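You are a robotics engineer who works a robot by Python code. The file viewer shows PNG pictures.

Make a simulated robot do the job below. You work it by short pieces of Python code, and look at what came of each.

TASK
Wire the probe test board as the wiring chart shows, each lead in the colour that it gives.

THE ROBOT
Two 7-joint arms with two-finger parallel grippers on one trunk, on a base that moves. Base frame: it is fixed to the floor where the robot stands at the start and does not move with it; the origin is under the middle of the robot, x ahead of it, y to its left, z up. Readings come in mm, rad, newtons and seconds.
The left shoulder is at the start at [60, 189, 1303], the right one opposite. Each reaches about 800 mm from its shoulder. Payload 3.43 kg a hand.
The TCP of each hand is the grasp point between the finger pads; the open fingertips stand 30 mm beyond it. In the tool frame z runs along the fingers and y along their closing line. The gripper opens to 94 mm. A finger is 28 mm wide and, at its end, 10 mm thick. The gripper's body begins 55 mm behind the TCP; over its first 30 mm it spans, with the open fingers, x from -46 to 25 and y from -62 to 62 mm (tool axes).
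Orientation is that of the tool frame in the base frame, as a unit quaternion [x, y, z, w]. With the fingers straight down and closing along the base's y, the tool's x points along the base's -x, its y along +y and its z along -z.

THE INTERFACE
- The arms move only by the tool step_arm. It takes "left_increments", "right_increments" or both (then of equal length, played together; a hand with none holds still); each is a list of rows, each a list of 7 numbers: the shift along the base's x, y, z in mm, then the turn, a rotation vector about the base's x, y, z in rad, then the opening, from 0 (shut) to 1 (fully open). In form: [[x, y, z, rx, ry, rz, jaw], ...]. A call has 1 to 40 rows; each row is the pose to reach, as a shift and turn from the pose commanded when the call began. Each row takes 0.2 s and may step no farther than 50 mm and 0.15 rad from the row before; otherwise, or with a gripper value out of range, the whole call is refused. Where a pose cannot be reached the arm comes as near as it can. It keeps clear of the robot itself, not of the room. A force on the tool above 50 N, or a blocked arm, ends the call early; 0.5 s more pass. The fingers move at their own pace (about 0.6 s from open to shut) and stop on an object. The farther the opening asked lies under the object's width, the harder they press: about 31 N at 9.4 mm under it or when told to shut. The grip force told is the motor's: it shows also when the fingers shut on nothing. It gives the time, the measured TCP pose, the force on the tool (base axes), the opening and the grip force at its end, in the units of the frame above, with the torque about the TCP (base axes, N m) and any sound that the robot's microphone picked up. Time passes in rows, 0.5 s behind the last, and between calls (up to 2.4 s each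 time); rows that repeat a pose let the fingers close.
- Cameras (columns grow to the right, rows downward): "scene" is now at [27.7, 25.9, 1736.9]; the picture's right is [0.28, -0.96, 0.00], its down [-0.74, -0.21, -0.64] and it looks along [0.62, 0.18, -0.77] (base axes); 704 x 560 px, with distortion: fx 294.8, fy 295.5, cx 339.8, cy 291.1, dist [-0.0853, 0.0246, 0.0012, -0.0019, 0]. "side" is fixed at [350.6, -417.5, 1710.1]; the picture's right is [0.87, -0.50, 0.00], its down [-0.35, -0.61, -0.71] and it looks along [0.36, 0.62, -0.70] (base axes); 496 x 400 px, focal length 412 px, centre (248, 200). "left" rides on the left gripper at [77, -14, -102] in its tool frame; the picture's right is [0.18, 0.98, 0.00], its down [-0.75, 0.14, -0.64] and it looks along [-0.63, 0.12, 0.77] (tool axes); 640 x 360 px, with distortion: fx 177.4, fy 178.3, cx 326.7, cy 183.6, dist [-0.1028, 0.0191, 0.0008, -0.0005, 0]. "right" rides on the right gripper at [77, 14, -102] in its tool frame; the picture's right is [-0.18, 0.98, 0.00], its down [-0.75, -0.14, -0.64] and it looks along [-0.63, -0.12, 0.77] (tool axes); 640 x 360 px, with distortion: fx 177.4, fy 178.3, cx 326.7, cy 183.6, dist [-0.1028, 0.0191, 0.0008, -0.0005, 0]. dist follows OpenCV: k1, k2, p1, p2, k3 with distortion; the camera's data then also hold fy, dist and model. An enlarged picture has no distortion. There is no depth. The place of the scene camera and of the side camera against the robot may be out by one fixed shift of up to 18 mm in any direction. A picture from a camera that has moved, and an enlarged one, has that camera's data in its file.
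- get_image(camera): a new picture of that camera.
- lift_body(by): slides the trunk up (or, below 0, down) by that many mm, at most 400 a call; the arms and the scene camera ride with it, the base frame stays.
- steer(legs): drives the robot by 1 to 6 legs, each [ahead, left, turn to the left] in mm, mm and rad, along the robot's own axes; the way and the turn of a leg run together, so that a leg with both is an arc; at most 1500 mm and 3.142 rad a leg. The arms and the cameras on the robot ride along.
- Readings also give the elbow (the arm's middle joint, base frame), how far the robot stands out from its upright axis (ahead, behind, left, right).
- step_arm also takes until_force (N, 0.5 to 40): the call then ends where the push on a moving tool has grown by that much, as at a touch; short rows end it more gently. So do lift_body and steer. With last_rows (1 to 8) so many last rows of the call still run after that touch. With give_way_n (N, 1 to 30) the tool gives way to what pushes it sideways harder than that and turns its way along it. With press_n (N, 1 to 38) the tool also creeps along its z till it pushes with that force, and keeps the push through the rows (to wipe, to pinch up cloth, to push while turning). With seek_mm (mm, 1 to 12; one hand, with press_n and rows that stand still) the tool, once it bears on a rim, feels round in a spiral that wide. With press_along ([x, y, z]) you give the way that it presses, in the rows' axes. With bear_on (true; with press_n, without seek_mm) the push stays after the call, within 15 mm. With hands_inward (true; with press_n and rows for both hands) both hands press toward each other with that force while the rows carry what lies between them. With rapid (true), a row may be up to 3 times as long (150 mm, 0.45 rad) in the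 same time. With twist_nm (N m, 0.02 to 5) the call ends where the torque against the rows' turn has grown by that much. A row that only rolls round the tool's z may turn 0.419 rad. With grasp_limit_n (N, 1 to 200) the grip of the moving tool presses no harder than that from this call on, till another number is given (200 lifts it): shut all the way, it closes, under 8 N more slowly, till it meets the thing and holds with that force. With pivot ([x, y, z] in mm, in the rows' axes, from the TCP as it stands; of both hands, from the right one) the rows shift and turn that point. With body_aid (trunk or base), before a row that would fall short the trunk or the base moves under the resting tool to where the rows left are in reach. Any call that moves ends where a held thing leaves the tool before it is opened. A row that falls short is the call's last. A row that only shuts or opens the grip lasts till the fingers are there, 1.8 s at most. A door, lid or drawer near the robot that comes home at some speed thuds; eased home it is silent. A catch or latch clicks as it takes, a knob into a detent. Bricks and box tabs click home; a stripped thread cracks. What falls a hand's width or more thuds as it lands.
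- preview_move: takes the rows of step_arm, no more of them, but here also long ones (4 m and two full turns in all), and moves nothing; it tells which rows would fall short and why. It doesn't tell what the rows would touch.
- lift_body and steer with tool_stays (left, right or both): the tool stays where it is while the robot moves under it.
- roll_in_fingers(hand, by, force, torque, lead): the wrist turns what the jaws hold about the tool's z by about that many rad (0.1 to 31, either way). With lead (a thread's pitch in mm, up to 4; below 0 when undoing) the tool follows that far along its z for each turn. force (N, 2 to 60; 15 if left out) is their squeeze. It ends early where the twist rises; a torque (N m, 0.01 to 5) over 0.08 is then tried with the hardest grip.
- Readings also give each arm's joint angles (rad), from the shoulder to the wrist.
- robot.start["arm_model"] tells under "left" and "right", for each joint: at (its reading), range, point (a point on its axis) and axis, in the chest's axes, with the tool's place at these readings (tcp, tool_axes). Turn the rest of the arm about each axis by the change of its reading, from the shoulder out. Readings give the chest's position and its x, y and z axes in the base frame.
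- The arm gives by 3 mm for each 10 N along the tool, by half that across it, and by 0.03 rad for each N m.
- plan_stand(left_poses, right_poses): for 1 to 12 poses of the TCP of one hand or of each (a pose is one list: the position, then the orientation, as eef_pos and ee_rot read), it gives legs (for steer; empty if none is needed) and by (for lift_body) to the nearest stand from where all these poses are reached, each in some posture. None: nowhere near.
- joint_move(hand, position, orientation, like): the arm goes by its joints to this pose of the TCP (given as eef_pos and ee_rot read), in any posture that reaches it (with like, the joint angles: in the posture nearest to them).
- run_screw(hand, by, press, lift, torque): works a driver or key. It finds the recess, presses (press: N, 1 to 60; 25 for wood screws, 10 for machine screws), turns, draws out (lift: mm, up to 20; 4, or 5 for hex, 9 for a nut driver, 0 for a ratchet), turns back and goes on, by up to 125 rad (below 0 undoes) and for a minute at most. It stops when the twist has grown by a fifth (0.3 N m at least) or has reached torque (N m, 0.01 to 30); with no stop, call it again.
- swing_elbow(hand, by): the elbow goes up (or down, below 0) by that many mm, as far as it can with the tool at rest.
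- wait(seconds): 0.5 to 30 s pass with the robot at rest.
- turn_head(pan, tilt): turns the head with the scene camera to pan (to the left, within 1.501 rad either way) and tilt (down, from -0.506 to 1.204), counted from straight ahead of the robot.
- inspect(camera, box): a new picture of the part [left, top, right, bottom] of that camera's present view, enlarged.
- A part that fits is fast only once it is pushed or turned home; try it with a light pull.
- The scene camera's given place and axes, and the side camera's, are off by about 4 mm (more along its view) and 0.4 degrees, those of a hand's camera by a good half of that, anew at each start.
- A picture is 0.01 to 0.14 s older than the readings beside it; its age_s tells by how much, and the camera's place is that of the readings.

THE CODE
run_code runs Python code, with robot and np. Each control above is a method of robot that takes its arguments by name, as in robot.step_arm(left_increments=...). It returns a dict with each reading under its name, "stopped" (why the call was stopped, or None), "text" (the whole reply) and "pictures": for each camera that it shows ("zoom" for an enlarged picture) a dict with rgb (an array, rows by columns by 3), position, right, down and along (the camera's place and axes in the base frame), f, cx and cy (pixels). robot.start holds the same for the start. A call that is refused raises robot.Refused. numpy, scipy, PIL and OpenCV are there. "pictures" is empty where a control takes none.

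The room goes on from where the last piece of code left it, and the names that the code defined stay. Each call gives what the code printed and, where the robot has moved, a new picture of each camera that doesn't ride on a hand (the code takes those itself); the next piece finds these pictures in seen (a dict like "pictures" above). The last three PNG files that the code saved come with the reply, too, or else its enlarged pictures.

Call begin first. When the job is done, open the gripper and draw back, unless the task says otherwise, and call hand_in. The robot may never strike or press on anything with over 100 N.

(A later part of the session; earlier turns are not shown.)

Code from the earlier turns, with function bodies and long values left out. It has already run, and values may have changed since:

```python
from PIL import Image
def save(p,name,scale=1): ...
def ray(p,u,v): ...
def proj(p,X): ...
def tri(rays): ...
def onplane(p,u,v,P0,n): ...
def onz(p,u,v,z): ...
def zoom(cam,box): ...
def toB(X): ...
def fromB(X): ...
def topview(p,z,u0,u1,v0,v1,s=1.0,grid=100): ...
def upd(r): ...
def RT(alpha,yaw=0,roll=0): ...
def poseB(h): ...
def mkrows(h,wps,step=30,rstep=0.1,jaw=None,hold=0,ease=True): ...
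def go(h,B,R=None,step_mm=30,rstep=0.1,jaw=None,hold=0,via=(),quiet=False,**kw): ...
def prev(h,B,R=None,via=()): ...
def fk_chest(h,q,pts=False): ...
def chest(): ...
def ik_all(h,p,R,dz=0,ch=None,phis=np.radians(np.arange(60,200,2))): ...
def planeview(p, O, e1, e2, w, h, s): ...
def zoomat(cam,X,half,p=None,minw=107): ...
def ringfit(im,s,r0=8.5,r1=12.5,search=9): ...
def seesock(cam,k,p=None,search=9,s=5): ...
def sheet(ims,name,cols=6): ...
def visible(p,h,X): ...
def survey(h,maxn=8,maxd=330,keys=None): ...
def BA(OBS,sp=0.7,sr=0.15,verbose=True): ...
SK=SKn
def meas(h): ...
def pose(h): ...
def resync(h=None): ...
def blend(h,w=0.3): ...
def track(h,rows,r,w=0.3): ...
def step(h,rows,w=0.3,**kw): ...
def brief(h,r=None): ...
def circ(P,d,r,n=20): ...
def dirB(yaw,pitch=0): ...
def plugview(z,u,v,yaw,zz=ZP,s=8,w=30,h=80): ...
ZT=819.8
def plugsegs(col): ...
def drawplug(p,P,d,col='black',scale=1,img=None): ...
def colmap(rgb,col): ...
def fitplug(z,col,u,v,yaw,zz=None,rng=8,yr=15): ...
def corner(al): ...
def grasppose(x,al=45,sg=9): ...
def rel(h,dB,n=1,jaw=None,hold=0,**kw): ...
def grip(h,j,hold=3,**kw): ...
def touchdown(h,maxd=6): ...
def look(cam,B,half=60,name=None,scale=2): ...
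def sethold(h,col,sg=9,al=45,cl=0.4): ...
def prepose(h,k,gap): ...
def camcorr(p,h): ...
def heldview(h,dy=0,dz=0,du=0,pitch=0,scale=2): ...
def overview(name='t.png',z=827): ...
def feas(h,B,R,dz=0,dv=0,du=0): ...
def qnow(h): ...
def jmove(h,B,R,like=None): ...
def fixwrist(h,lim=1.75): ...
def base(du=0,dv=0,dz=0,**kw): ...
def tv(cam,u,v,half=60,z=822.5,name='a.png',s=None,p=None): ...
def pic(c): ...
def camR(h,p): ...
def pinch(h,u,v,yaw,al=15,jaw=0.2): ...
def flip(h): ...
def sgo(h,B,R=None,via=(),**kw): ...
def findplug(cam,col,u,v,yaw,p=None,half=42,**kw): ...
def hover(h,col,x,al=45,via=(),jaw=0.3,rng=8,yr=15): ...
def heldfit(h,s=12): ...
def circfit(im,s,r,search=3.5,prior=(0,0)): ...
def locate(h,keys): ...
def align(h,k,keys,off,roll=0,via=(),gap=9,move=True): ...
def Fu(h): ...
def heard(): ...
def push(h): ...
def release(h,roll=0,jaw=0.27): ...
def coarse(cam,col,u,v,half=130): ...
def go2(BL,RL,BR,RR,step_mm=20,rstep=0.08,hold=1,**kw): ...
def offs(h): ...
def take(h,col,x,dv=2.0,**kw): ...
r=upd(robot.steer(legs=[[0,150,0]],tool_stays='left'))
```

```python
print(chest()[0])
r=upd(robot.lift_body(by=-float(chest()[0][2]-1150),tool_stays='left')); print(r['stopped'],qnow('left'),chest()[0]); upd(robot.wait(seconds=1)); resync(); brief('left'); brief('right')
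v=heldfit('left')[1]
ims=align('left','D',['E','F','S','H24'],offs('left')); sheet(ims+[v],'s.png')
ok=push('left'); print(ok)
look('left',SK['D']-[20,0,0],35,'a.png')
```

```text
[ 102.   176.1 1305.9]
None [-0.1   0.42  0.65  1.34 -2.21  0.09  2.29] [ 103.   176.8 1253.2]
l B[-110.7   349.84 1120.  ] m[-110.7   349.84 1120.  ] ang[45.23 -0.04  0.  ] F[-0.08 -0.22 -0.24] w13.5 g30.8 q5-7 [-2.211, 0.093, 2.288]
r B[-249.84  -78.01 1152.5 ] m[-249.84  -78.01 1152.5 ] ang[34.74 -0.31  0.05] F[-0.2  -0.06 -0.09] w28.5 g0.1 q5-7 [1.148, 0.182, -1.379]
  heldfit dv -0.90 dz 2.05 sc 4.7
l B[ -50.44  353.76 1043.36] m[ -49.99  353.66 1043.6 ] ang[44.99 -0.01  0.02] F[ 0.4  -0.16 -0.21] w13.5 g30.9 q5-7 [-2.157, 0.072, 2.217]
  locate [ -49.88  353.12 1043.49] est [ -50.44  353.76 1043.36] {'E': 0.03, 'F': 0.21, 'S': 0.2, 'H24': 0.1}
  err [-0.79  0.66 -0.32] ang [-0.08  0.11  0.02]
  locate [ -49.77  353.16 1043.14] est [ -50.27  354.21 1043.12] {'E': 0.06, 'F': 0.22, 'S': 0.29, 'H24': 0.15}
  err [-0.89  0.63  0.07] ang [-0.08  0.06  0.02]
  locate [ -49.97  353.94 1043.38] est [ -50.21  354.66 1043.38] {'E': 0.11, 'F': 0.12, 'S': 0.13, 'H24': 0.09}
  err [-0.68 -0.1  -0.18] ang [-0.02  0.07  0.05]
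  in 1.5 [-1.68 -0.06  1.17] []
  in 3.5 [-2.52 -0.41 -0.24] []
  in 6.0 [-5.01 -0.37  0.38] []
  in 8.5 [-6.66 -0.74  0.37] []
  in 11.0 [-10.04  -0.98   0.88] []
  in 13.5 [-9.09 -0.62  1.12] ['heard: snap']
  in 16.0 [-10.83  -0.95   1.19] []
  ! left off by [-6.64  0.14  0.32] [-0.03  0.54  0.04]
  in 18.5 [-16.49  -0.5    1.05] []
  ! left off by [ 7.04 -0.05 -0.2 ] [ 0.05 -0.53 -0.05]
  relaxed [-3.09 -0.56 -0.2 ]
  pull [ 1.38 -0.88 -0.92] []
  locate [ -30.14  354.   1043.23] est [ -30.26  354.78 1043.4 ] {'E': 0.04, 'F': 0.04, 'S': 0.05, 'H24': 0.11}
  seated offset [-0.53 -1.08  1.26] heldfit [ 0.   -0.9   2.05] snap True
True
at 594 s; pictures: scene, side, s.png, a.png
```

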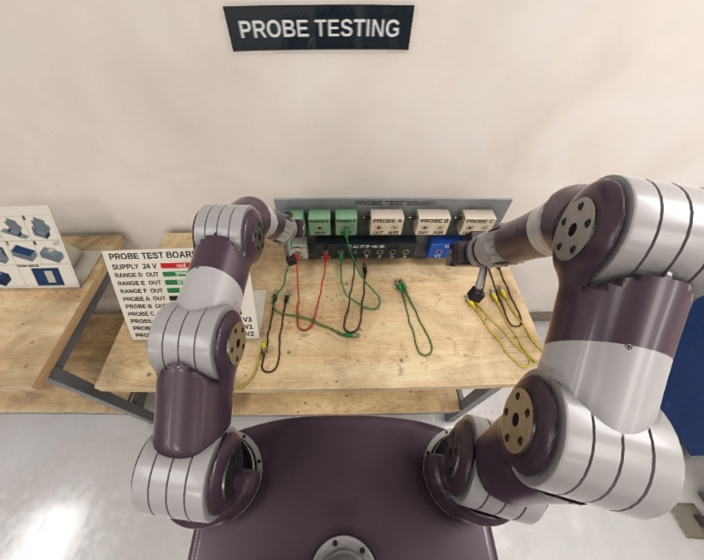

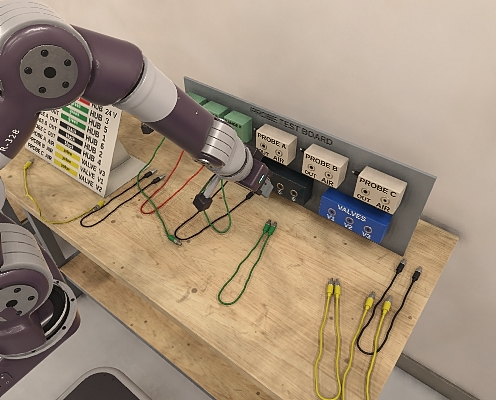

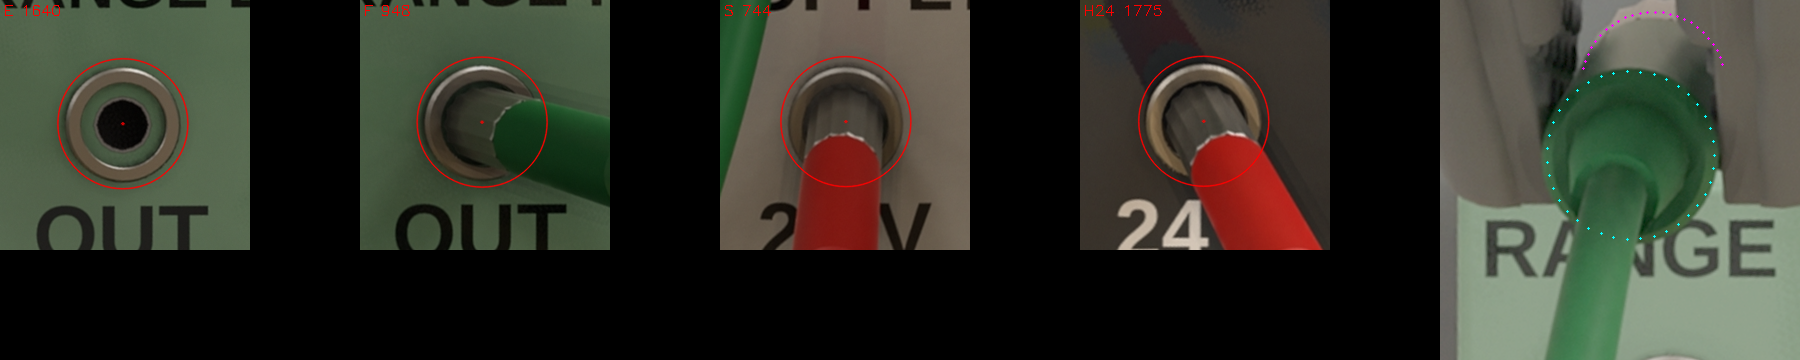

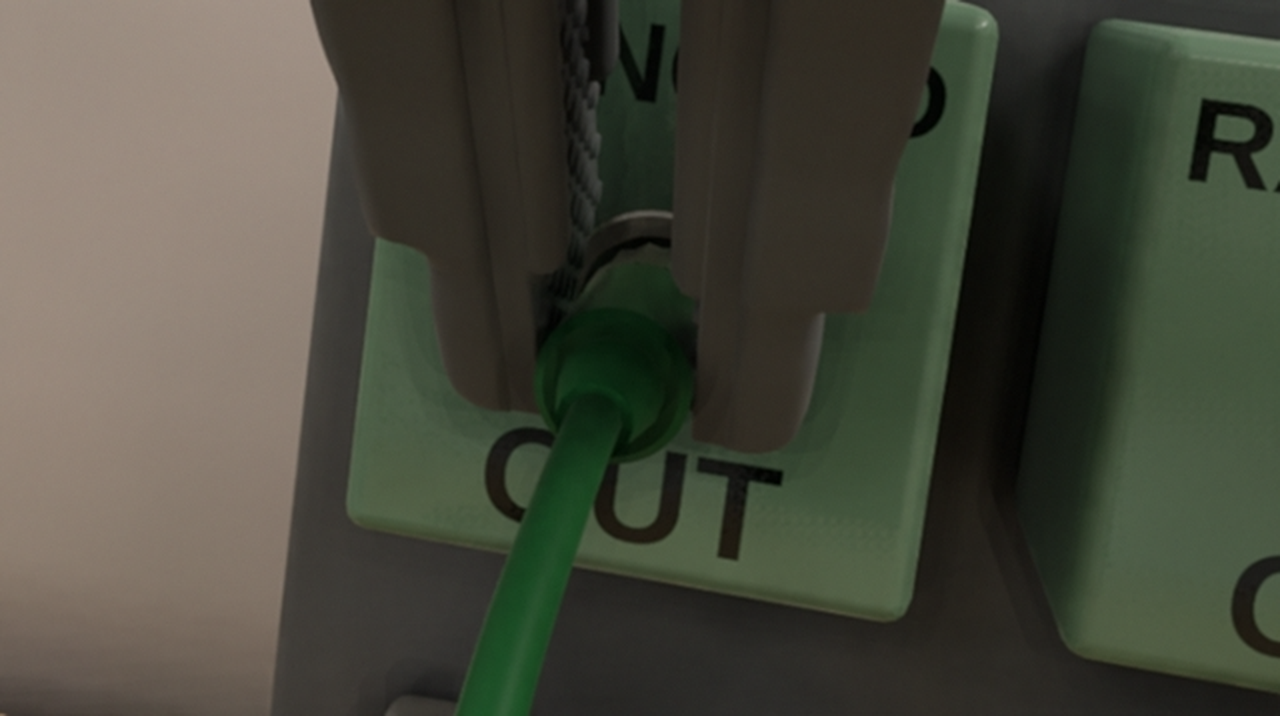

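```python
release('left'); sgo('left',[-230,330,1200],RT(35,0),via=[([-170,345,1160],RT(45))])
print(chest()[0]); sgo('right',[-250,-60,1200],RT(25,0))
base(dv=-130,dz=-float(chest()[0][2]-1110))
sgo('right',[-190,-20,910],RT(25,15),jaw=0.9,hold=2)
tv('right',-140,-10,90,z=824)
```

```text
l B[-104.98  355.53 1114.57] m[-105.27  356.14 1114.  ] ang[45.05 -0.02  0.02] F[-0.99  0.74 -0.3 ] w25.2 g0.0 q5-7 [-2.295, 0.086, 2.361]
l B[-230.27  329.84 1199.94] m[-230.89  329.46 1199.8 ] ang[35.02  0.04  0.06] F[-0.35  0.47  0.1 ] w25.2 g0.0 q5-7 [-0.764, 0.166, 0.915]
[ 103.   176.6 1255.8]
r B[-249.92  -59.7  1200.12] m[-249.74  -58.99 1200.4 ] ang[25.08  0.03  0.08] F[-1.24  0.41 -0.2 ] w28.5 g0.0 q5-7 [0.251, 0.41, -0.431]
steer None
lift None
base [-743.36   76.38 1110.9 ] 0.386
l B[-230.98  200.65 1058.6 ] m[-230.98  200.65 1058.6 ] ang[35.01 -0.06 -0.07] F[-0.23 -0.11  0.07] w25.2 g0.1 q5-7 [-0.691, 0.169, 0.843]
r B[-250.06 -189.65 1057.2 ] m[-250.06 -189.65 1057.2 ] ang[25.21  0.15  0.01] F[-0.06 -0.07 -0.12] w28.5 g0.0 q5-7 [0.237, 0.415, -0.419]
r B[-190.1   -20.22  909.94] m[-190.34  -20.74  909.8 ] ang[25.06 14.96 -0.04] F[ 0.26  0.38 -0.23] w85.1 g0.1 q5-7 [0.33, 0.122, -0.412]
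at 609 s; pictures: scene, side, a.png
```

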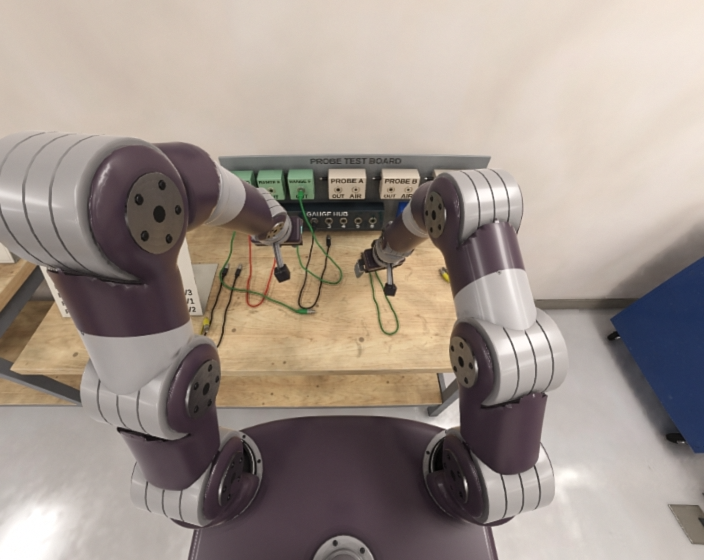

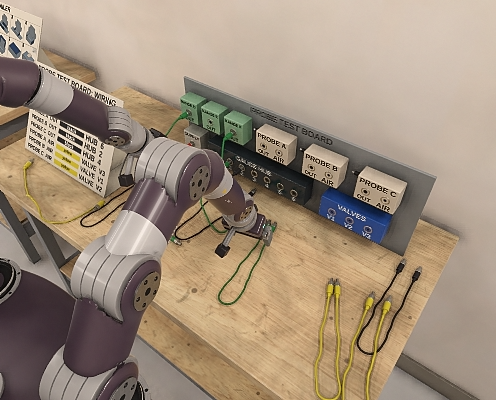

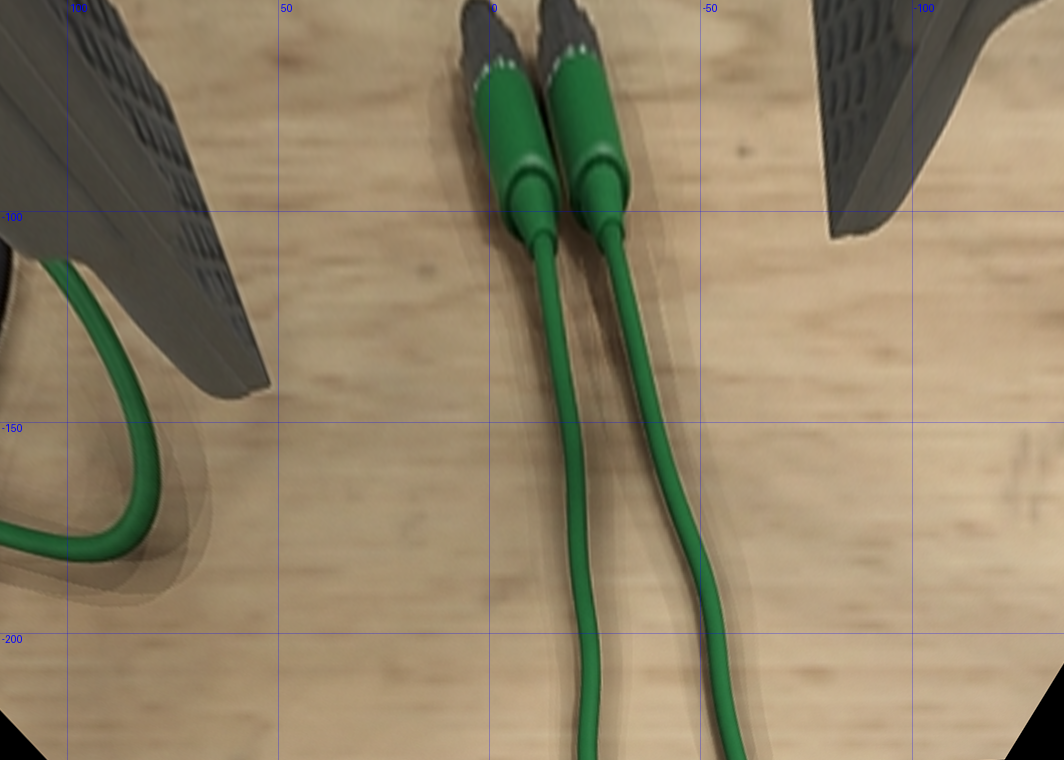

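```python
cu,cz=corner(15); d=np.array([np.cos(np.radians(13)),np.sin(np.radians(13)),0])
B=np.array([-78,-12,ZT+cz])-d*(cu+13)
sgo('right',B+[0,0,2.0],RT(15,13),via=[(B+[0,0,30],RT(15,13))],jaw=0.52,step_mm=12,until_force=3)
grip('right',0.36)
sgo('right',B+[-22,-122,2.0],RT(15,0),step_mm=6,hold=1)
grip('right',0.45); rel('right',[0,0,45],4)
sgo('right',[-200,-140,910],RT(25,0),jaw=0.9,hold=2)
tv('right',-160,-130,90,z=824)
```

```text
r B[-84.86 -13.85 854.37] m[-84.41 -14.37 854.3 ] ang[14.97 13.05  0.05] F[-0.25 -0.87 -0.1 ] w49.0 g0.0 q5-7 [0.035, 0.695, -0.098]
r B[-106.95 -135.55  854.28] m[-106.69 -135.37  854.  ] ang[15.01  0.05  0.04] F[-0.22 -0.02  0.2 ] w34.0 g0.1 q5-7 [0.031, 0.562, -0.072]
r B[-200.18 -140.36  910.42] m[-200.61 -141.21  911.4 ] ang[25.06 -0.09  0.03] F[-0.58 -0.07 -0.19] w84.4 g0.0 q5-7 [0.347, 0.089, -0.407]
at 624 s; pictures: scene, side, a.png
```

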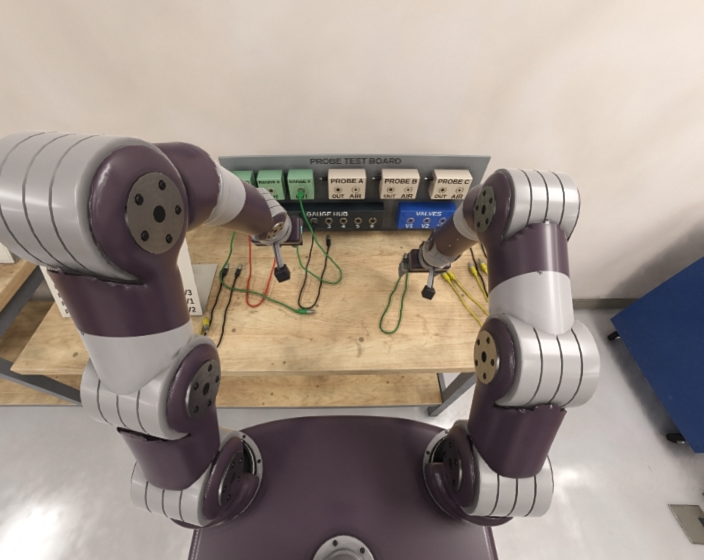

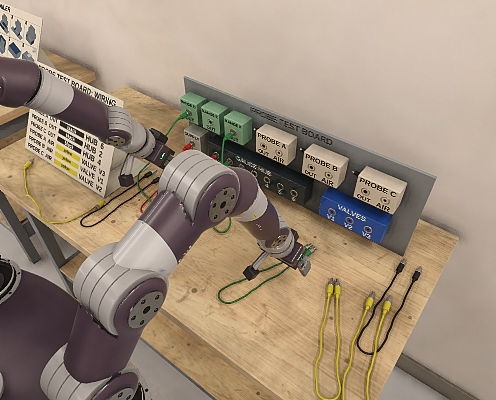

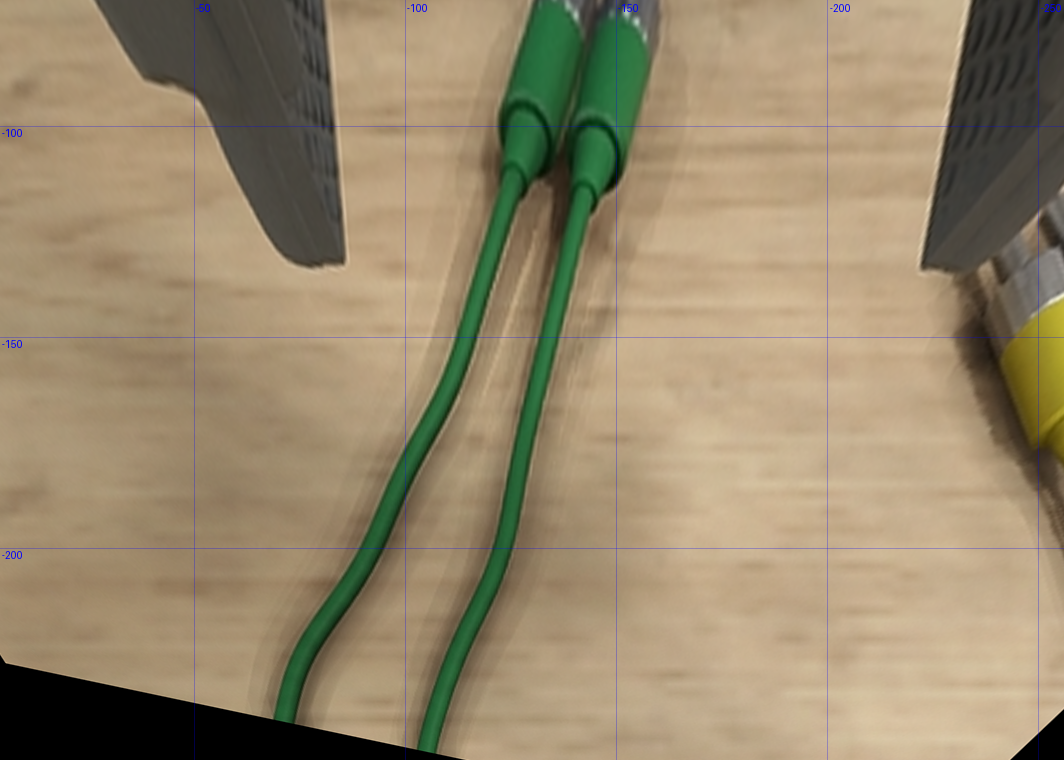

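```python
sgo('left',[-250,330,1130],RT(35,0))
sgo('right',[-130,20,930],RT(30,35),jaw=0.9,hold=2,via=[([-190,-60,960],RT(30,20))])
zr=camcorr(zoomat('right',fromB([-80,120,870]),110),'right'); Image.fromarray(zr['rgb'][::-1,::-1]).resize((1280,720),Image.LANCZOS).save('a.png')
tv('right',-60,100,70,name='b.png'); look('scene',[-120,140,880],170,'c.png',1.5)
```

```text
l B[-250.17  329.4  1129.61] m[-250.56  327.98 1128.7 ] ang[35.03  0.01 -0.04] F[-0.08 -0.72 -0.4 ] w25.2 g0.1 q5-7 [0.321, 0.38, -0.463]
r B[-129.8    20.09  930.27] m[-129.35   20.31  930.9 ] ang[29.98 35.    0.03] F[ 0.56  0.72 -0.14] w84.4 g0.1 q5-7 [0.625, 0.384, -0.99]
at 629 s; pictures: scene, side, a.png, b.png, c.png
```

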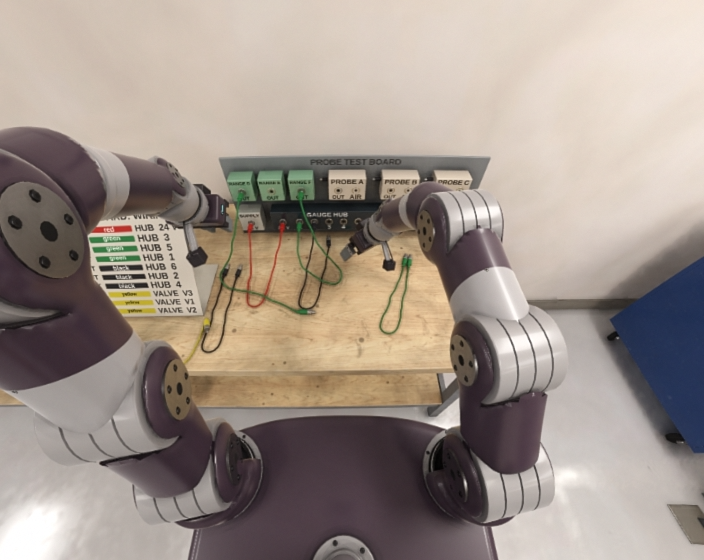

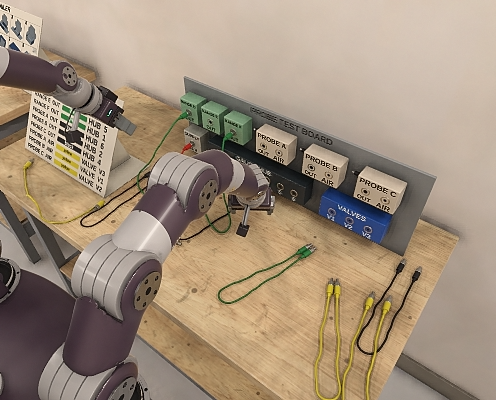

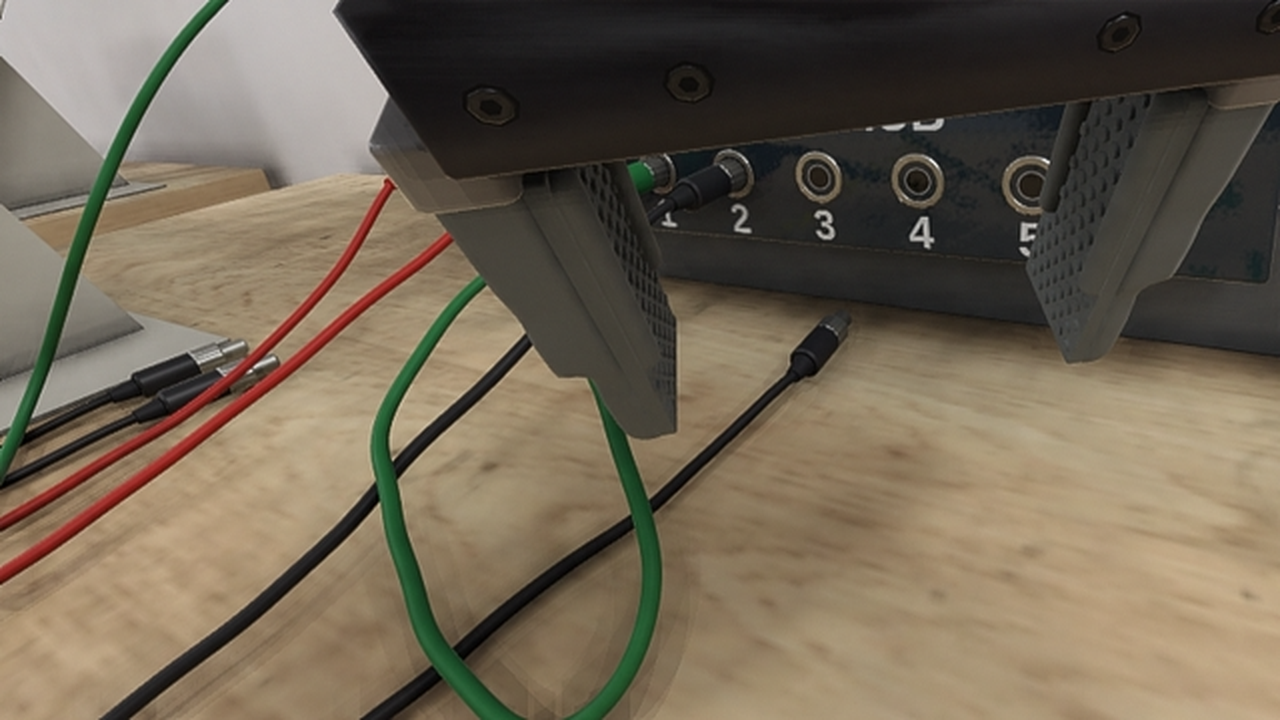

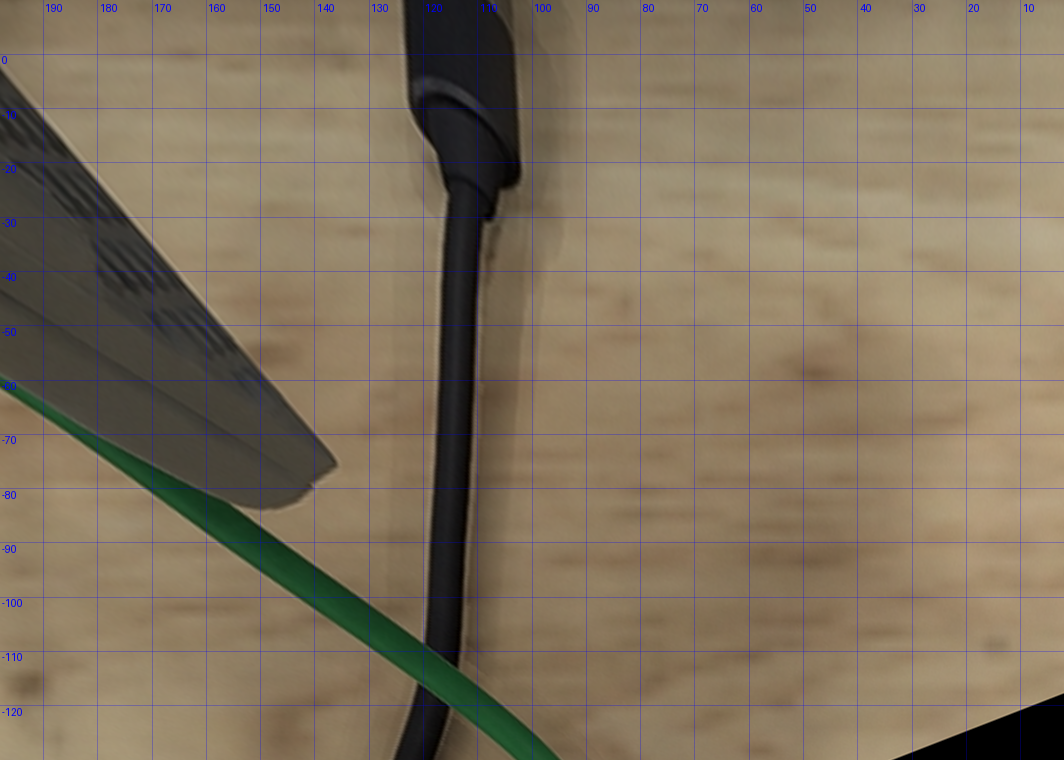

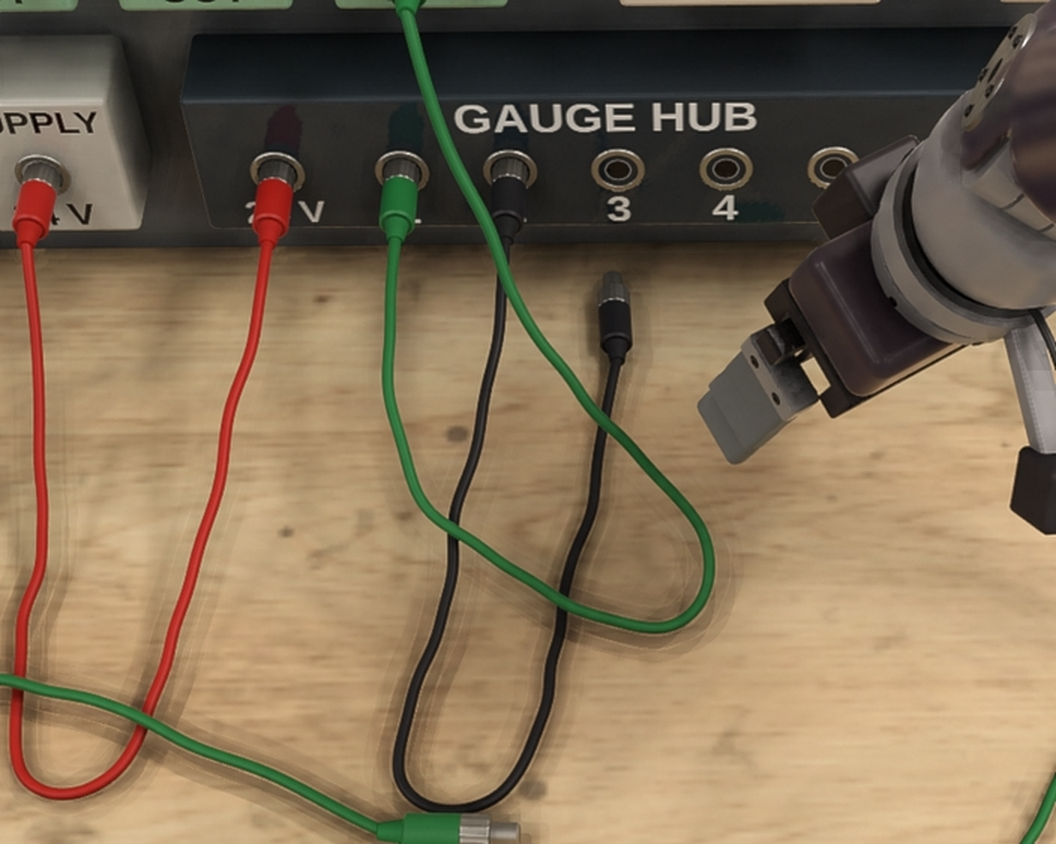

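```python
sgo('right',[-68,30,880],RT(25,-2),jaw=0.2,step_mm=15)
B=pinch('right',-62,116,-2,al=25)
rel('right',[0,0,4],2); sgo('right',[-115,5,858],RT(25,-15),via=[([-85,60,858],RT(25,-10))],step_mm=7,hold=2)
rel('right',[0,0,-4],1); grip('right',0.2); rel('right',[0,0,45],4)
sgo('right',[-150,0,920],RT(40,0),jaw=0.9,hold=2)
tv('right',-90,20,90,z=826)
```

```text
r B[-68.08  30.08 879.73] m[-68.27  30.26 879.1 ] ang[24.92 -2.05 -0.03] F[-0.8 -0.1 -0.2] w18.8 g0.1 q5-7 [-0.241, 0.564, 0.482]
r B[-63.67 116.02 855.72] m[-63.67 115.94 855.3 ] ang[25.02 -2.02 -0.06] F[-0.21 -0.24  0.1 ] w18.8 g0.0 q5-7 [-0.265, 0.77, 0.597]
touch True -0.005889275469371569
r B[-63.6  115.55 853.12] m[-63.54 115.99 853.3 ] ang[24.99 -2.   -0.09] F[-0.72 -0.01  0.76] w3.9 g30.8 q5-7 [-0.264, 0.77, 0.597]
r B[-115.48    4.95  858.12] m[-116.6     4.84  858.4 ] ang[ 24.97 -14.99   0.06] F[-0.02  0.24 -0.51] w3.9 g31.1 q5-7 [-0.527, 0.442, 0.983]
r B[-149.76   -0.04  919.94] m[-149.2    -0.14  919.8 ] ang[40.05 -0.04 -0.06] F[0.03 0.18 0.12] w84.5 g0.0 q5-7 [-1.33, 0.183, 1.536]
at 648 s; pictures: scene, side, a.png
```

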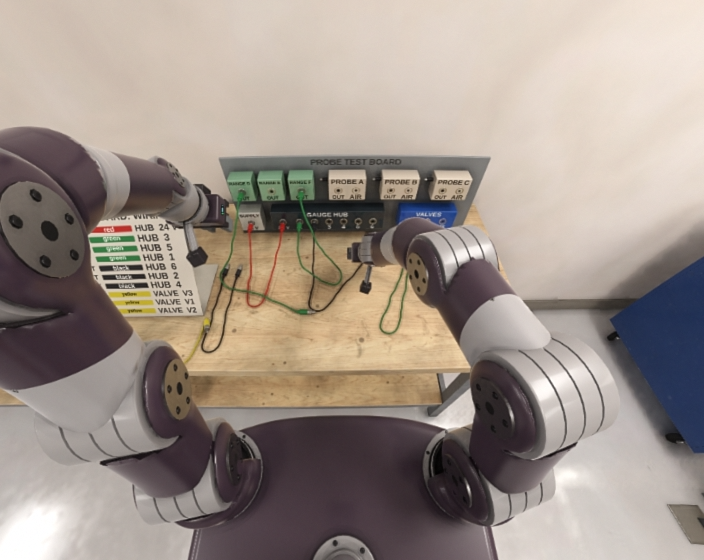

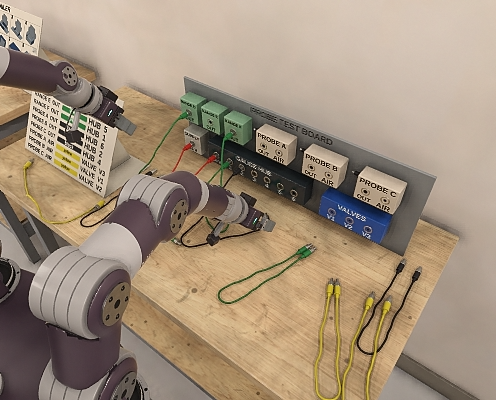

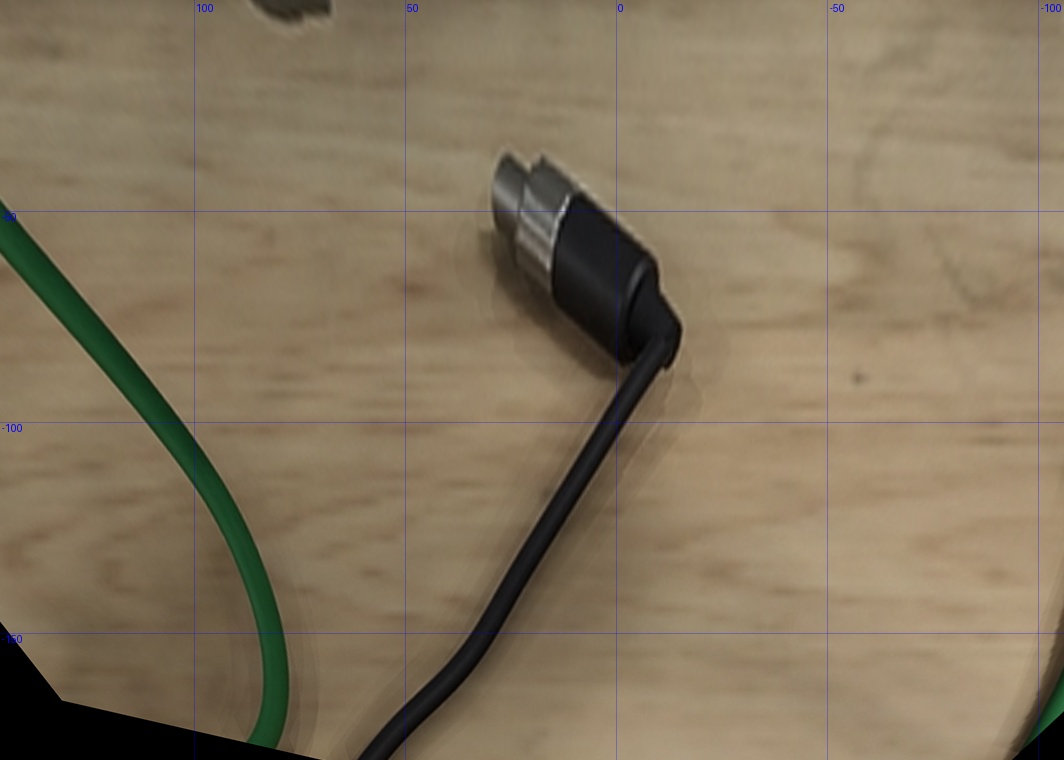

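```python
a=hover('right','black',[-66,3,45]); sheet([a[2]],'s.png')
```

```text
r B[-72.42  -3.17 910.76] m[-72.87  -3.02 910.4 ] ang[45.02 45.    0.04] F[0.34 0.14 0.1 ] w27.5 g0.0 q5-7 [-1.913, -0.557, 1.367]
  find right black [-66.4    3.96  47.3 ] 0.76
at 650 s; pictures: scene, side, s.png
```

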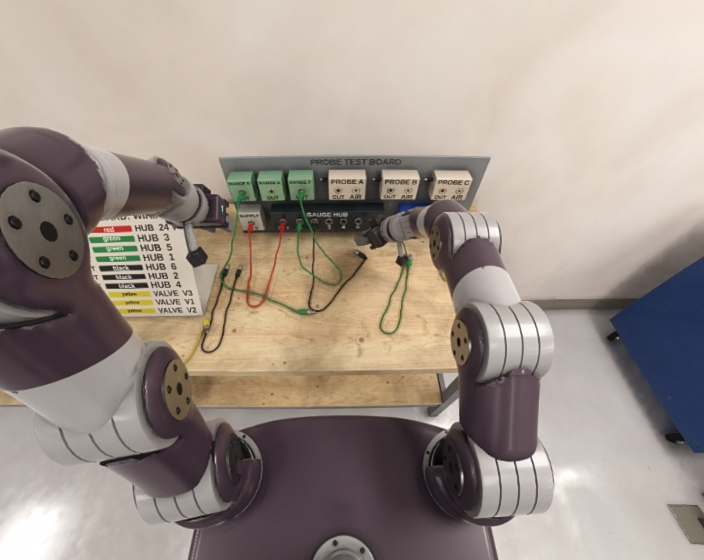

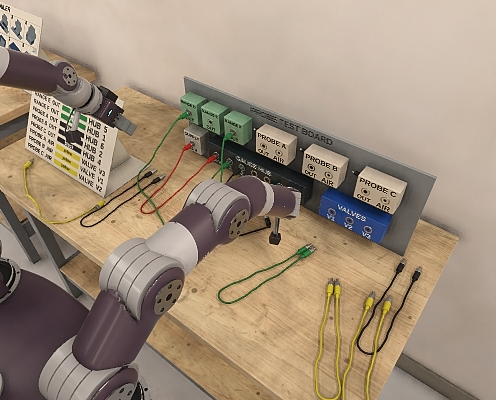

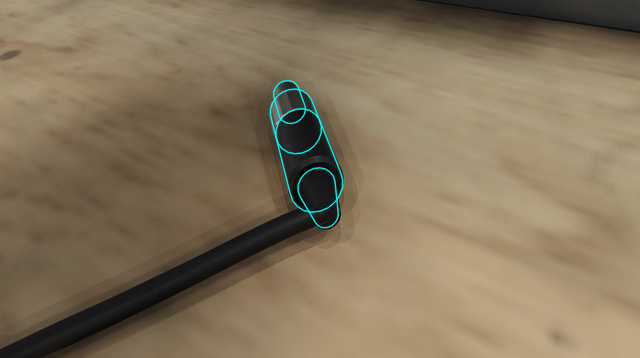

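```python
sgo('right',[-170,-40,1020],RT(45,20)); flip('right')
a=hover('right','black',a[0],rng=4)
v1=take('right','black',a[0])
ims=align('right','Bo',['Ao','Aa','Ba','Co'],offs('right'),via=[([-130,-30,960],RT(45,10)),([-130,-70,1050],RT(45))]); sheet(ims+[v1],'s.png')
```

```text
r B[-169.75  -39.59 1019.7 ] m[-169.18  -38.62 1019.  ] ang[45.09 20.04  0.08] F[-0.55  0.23 -0.9 ] w27.5 g0.1 q5-7 [-1.501, -0.209, 1.295]
r B[-169.38  -39.51 1019.97] m[-168.5   -39.33 1020.6 ] ang[45.   19.98  0.07] F[0.05 0.63 0.3 ] w27.5 g0.1 q5-7 [1.525, 0.201, -1.728]
r B[-72.76  -2.77 910.85] m[-73.66  -3.34 910.7 ] ang[45.02 47.29 -0.06] F[ 0.82 -0.04  0.05] w27.5 g0.1 q5-7 [1.185, 0.592, -1.765]
  find right black [-67.61   3.85  47.34] 0.75
  touch True 0.9
r B[-76.99  -4.41 891.67] m[-77.01  -4.12 890.9 ] ang[45.02 47.22 -0.05] F[ 0.48  0.89 -0.9 ] w13.4 g31.1 q5-7 [1.222, 0.583, -1.81]
  heldfit dv -2.15 dz 0.90 sc 4.8
r B[ -50.51  -71.25 1043.79] m[ -49.99  -71.53 1044.1 ] ang[44.98  0.09  0.09] F[ 0.51 -0.35 -0.28] w12.9 g30.7 q5-7 [2.852, -0.178, -2.798]
  locate [ -49.44  -71.5  1043.98] est [ -50.51  -71.25 1043.79] {'Ao': 0.09, 'Aa': 0.23, 'Ba': 0.25, 'Co': 0.15}
  err [-1.3   0.09 -0.29] ang [-0.22 -0.02 -0.24]
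at 669 s; pictures: scene, side, s.png
```

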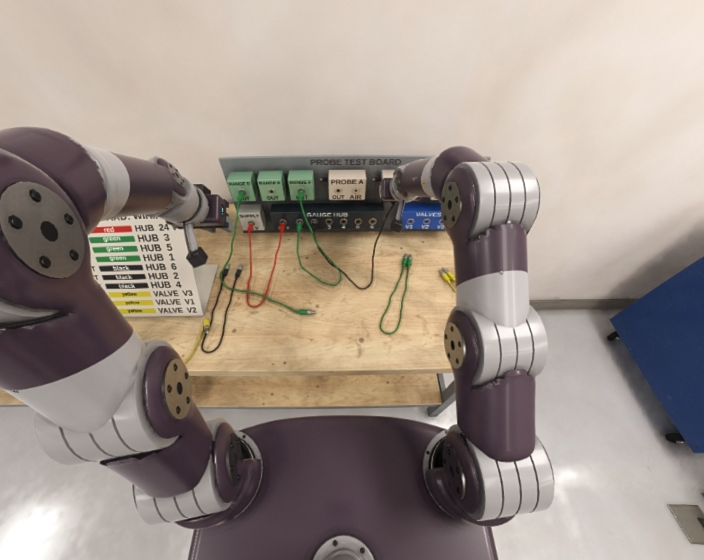

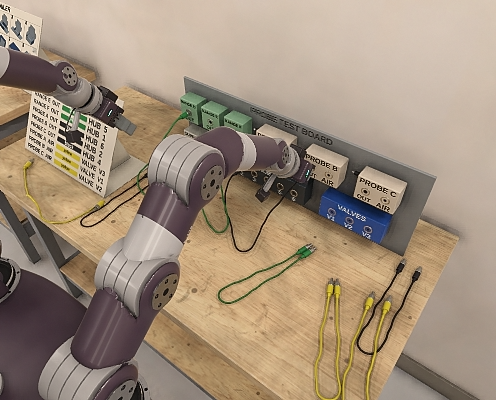

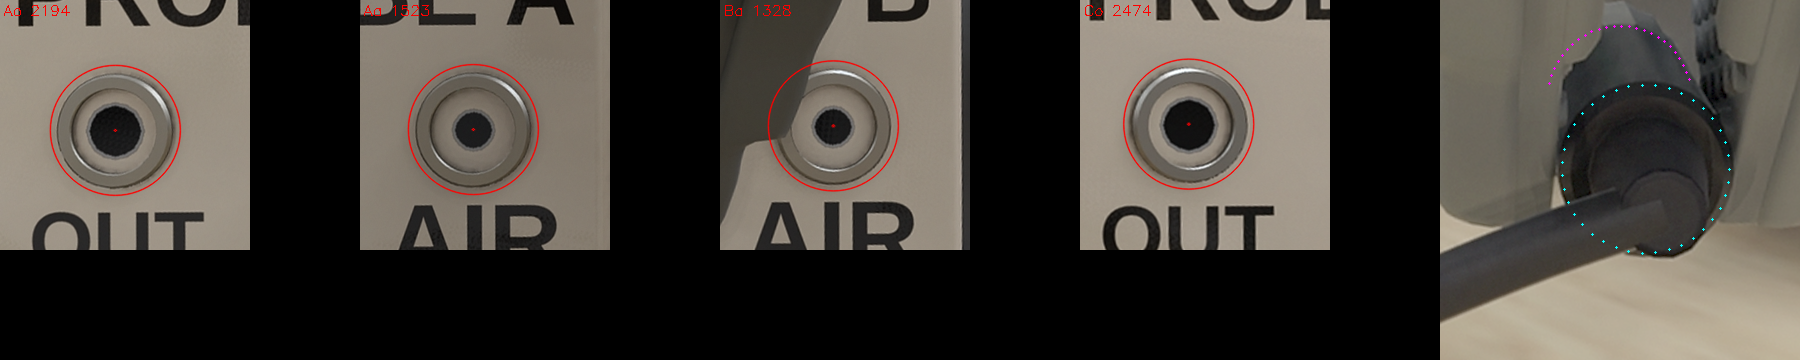

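```python
sgo('right',[-135,-71,1060],RT(45)); flip('right')
v1=heldfit('right')[1]
ims=align('right','Bo',['Ao','Aa','Ba','Co'],offs('right')); sheet(ims+[v1],'s.png')
ok=push('right'); print(ok)
look('right',SK['Bo']-[20,0,0],35,'a.png')
```

```text
r B[-134.86  -70.76 1060.24] m[-134.54  -70.21 1060.8 ] ang[45.02 -0.03 -0.02] F[ 0.06  0.41 -0.6 ] w12.9 g30.7 q5-7 [1.826, -0.077, -1.754]
Traceback (most recent call last):
  File "code88", line 2, in <module>
    sgo('right',[-135,-71,1060],RT(45)); flip('right')
                                         ~~~~^^^^^^^^^
  File "code56", line 5, in flip
    jmove(h,toB(pose(h)[0]),pose(h)[1],q2)
    ~~~~~^^^^^^^^^^^^^^^^^^^^^^^^^^^^^^^^^
  File "code32", line 6, in jmove
    r=upd(robot.joint_move(hand=h,position=[float(x) for x in fromB(B)],orientation=[float(x) for x in Rot.from_matrix(R).as_quat()],**kw))
          ~~~~~~~~~~~~~~~~^^^^^^^^^^^^^^^^^^^^^^^^^^^^^^^^^^^^^^^^^^^^^^^^^^^^^^^^^^^^^^^^^^^^^^^^^^^^^^^^^^^^^^^^^^^^^^^^^^^^^^^^^^^^^^^^
Refused: it found no way there; nothing moved
at 670 s; pictures: scene, side
```

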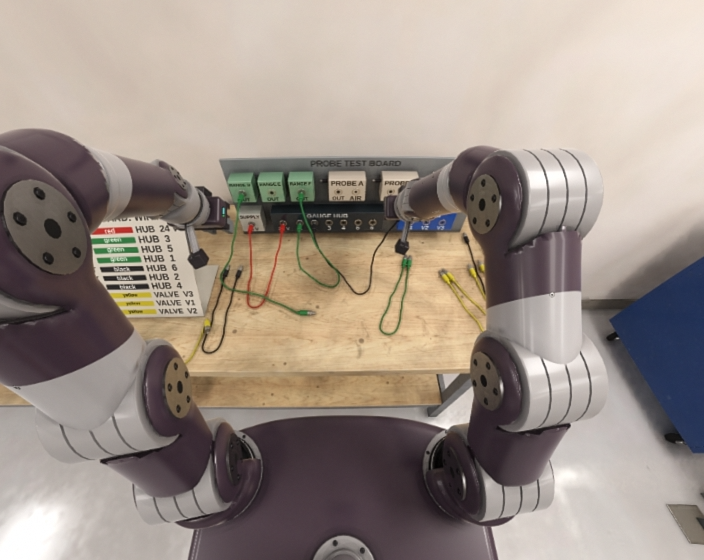

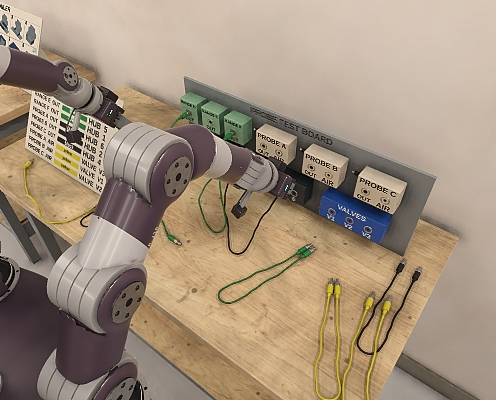

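```python
sgo('right',[-135,-71,1060],RT(45,20),rstep=0.05)
sgo('right',[-95,-71,1080],RT(30,20),rstep=0.05)
sgo('right',[-95,-71,1080],RT(30,0),rstep=0.05)
sgo('right',[-85,-71,1060],RT(45,0),rstep=0.05)
```

```text
r B[-135.54  -71.23 1059.79] m[-136.81  -71.76 1059.3 ] ang[44.97 20.06 -0.01] F[ 0.5 -0.1 -0.1] w12.9 g31.0 q5-7 [1.417, 0.264, -1.682]
r B[ -94.7   -70.81 1080.06] m[ -94.01  -70.36 1080.2 ] ang[30.04 20.03  0.02] F[ 0.15  0.37 -0.4 ] w12.9 g30.7 q5-7 [0.281, 0.656, -0.52]
r B[ -94.77  -70.81 1080.  ] m[ -94.23  -70.38 1080.  ] ang[30.04 -0.06 -0.01] F[-0.47  0.95 -0.5 ] w12.9 g30.8 q5-7 [-0.077, 0.6, 0.14]
r B[ -84.76  -70.92 1060.  ] m[ -84.2   -70.75 1060.  ] ang[45.1   0.09 -0.01] F[ 0.08 -1.12 -0.3 ] w12.9 g30.7 q5-7 [-0.545, 0.117, 0.6]
at 677 s; pictures: scene, side
```

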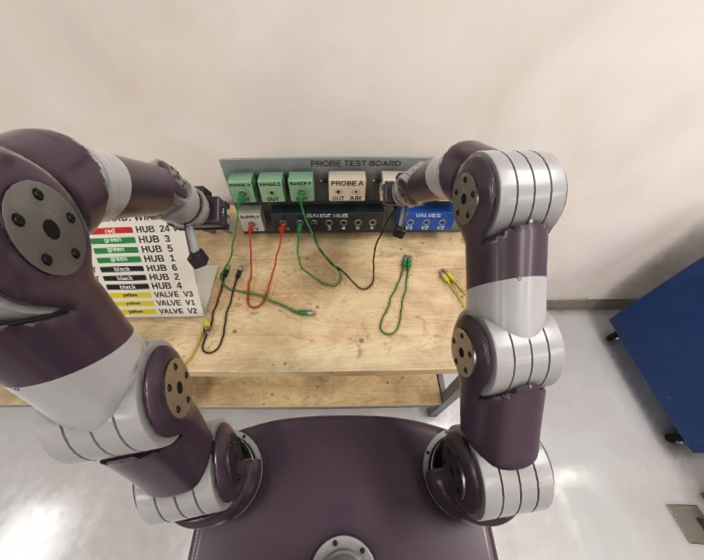

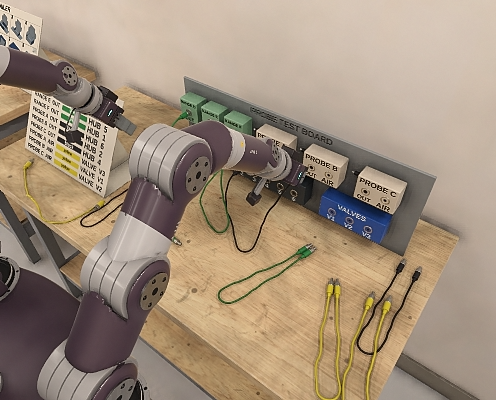

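```python
v1=heldfit('right')[1]
ims=align('right','Bo',['Ao','Aa','Ba','Co'],offs('right')); sheet([v1],'s.png')
ok=push('right'); print(ok)
look('right',SK['Bo']-[20,0,0],35,'a.png')
```

```text
heldfit dv -2.00 dz 1.05 sc 5.6
r B[ -51.16  -71.51 1043.97] m[ -52.15  -72.04 1044.9 ] ang[44.98  0.1   0.12] F[ 0.07 -0.16 -0.3 ] w12.9 g31.3 q5-7 [-0.3, 0.166, 0.354]
  locate [ -50.88  -72.26 1043.99] est [ -51.16  -71.51 1043.97] {'Ao': 0.13, 'Aa': 0.19, 'Ba': 0.13, 'Co': 0.17}
  err [ 0.22  0.77 -0.26] ang [-0.28 -0.18 -0.11]
  locate [ -50.41  -72.09 1043.61] est [ -51.31  -71.09 1043.95] {'Ao': 0.16, 'Aa': 0.21, 'Ba': 0.18, 'Co': 0.13}
  err [-0.25  0.6   0.13] ang [-0.28 -0.2  -0.12]
  locate [ -50.22  -71.26 1043.44] est [ -50.98  -70.58 1043.64] {'Ao': 0.09, 'Aa': 0.23, 'Ba': 0.23, 'Co': 0.2}
  err [-0.49 -0.37  0.22] ang [-0.31 -0.1  -0.27]
  in 1.5 [-0.77 -0.37 -0.39] []
  in 3.5 [-2.71 -0.42 -0.05] []
  in 6.0 [-3.79 -0.6  -0.86] []
  in 8.5 [-7.17 -0.64  0.29] []
  in 11.0 [-10.57  -1.48   0.2 ] []
  in 13.5 [-9.38 -0.33 -0.09] ['heard: snap']
  in 16.0 [-10.9   -0.15  -0.27] []
  ! right off by [-6.45  0.03 -0.04] [-0.12  0.99 -0.35]
  in 18.5 [-17.14  -0.4   -0.14] []
  ! right off by [ 7.1  -0.07 -0.6 ] [ 0.12 -0.81  0.24]
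  relaxed [-0.32 -0.52 -0.12]
  pull [ 4.83 -0.39  0.11] []
  locate [ -30.01  -71.58 1043.71] est [ -32.45  -69.71 1042.9 ] {'Ao': 0.17, 'Aa': 0.25, 'Ba': 0.17, 'Co': 0.2}
  seated offset [-0.95 -1.74  0.9 ] heldfit [ 0.   -2.    1.05] snap True
True
at 697 s; pictures: scene, side, s.png, a.png
```

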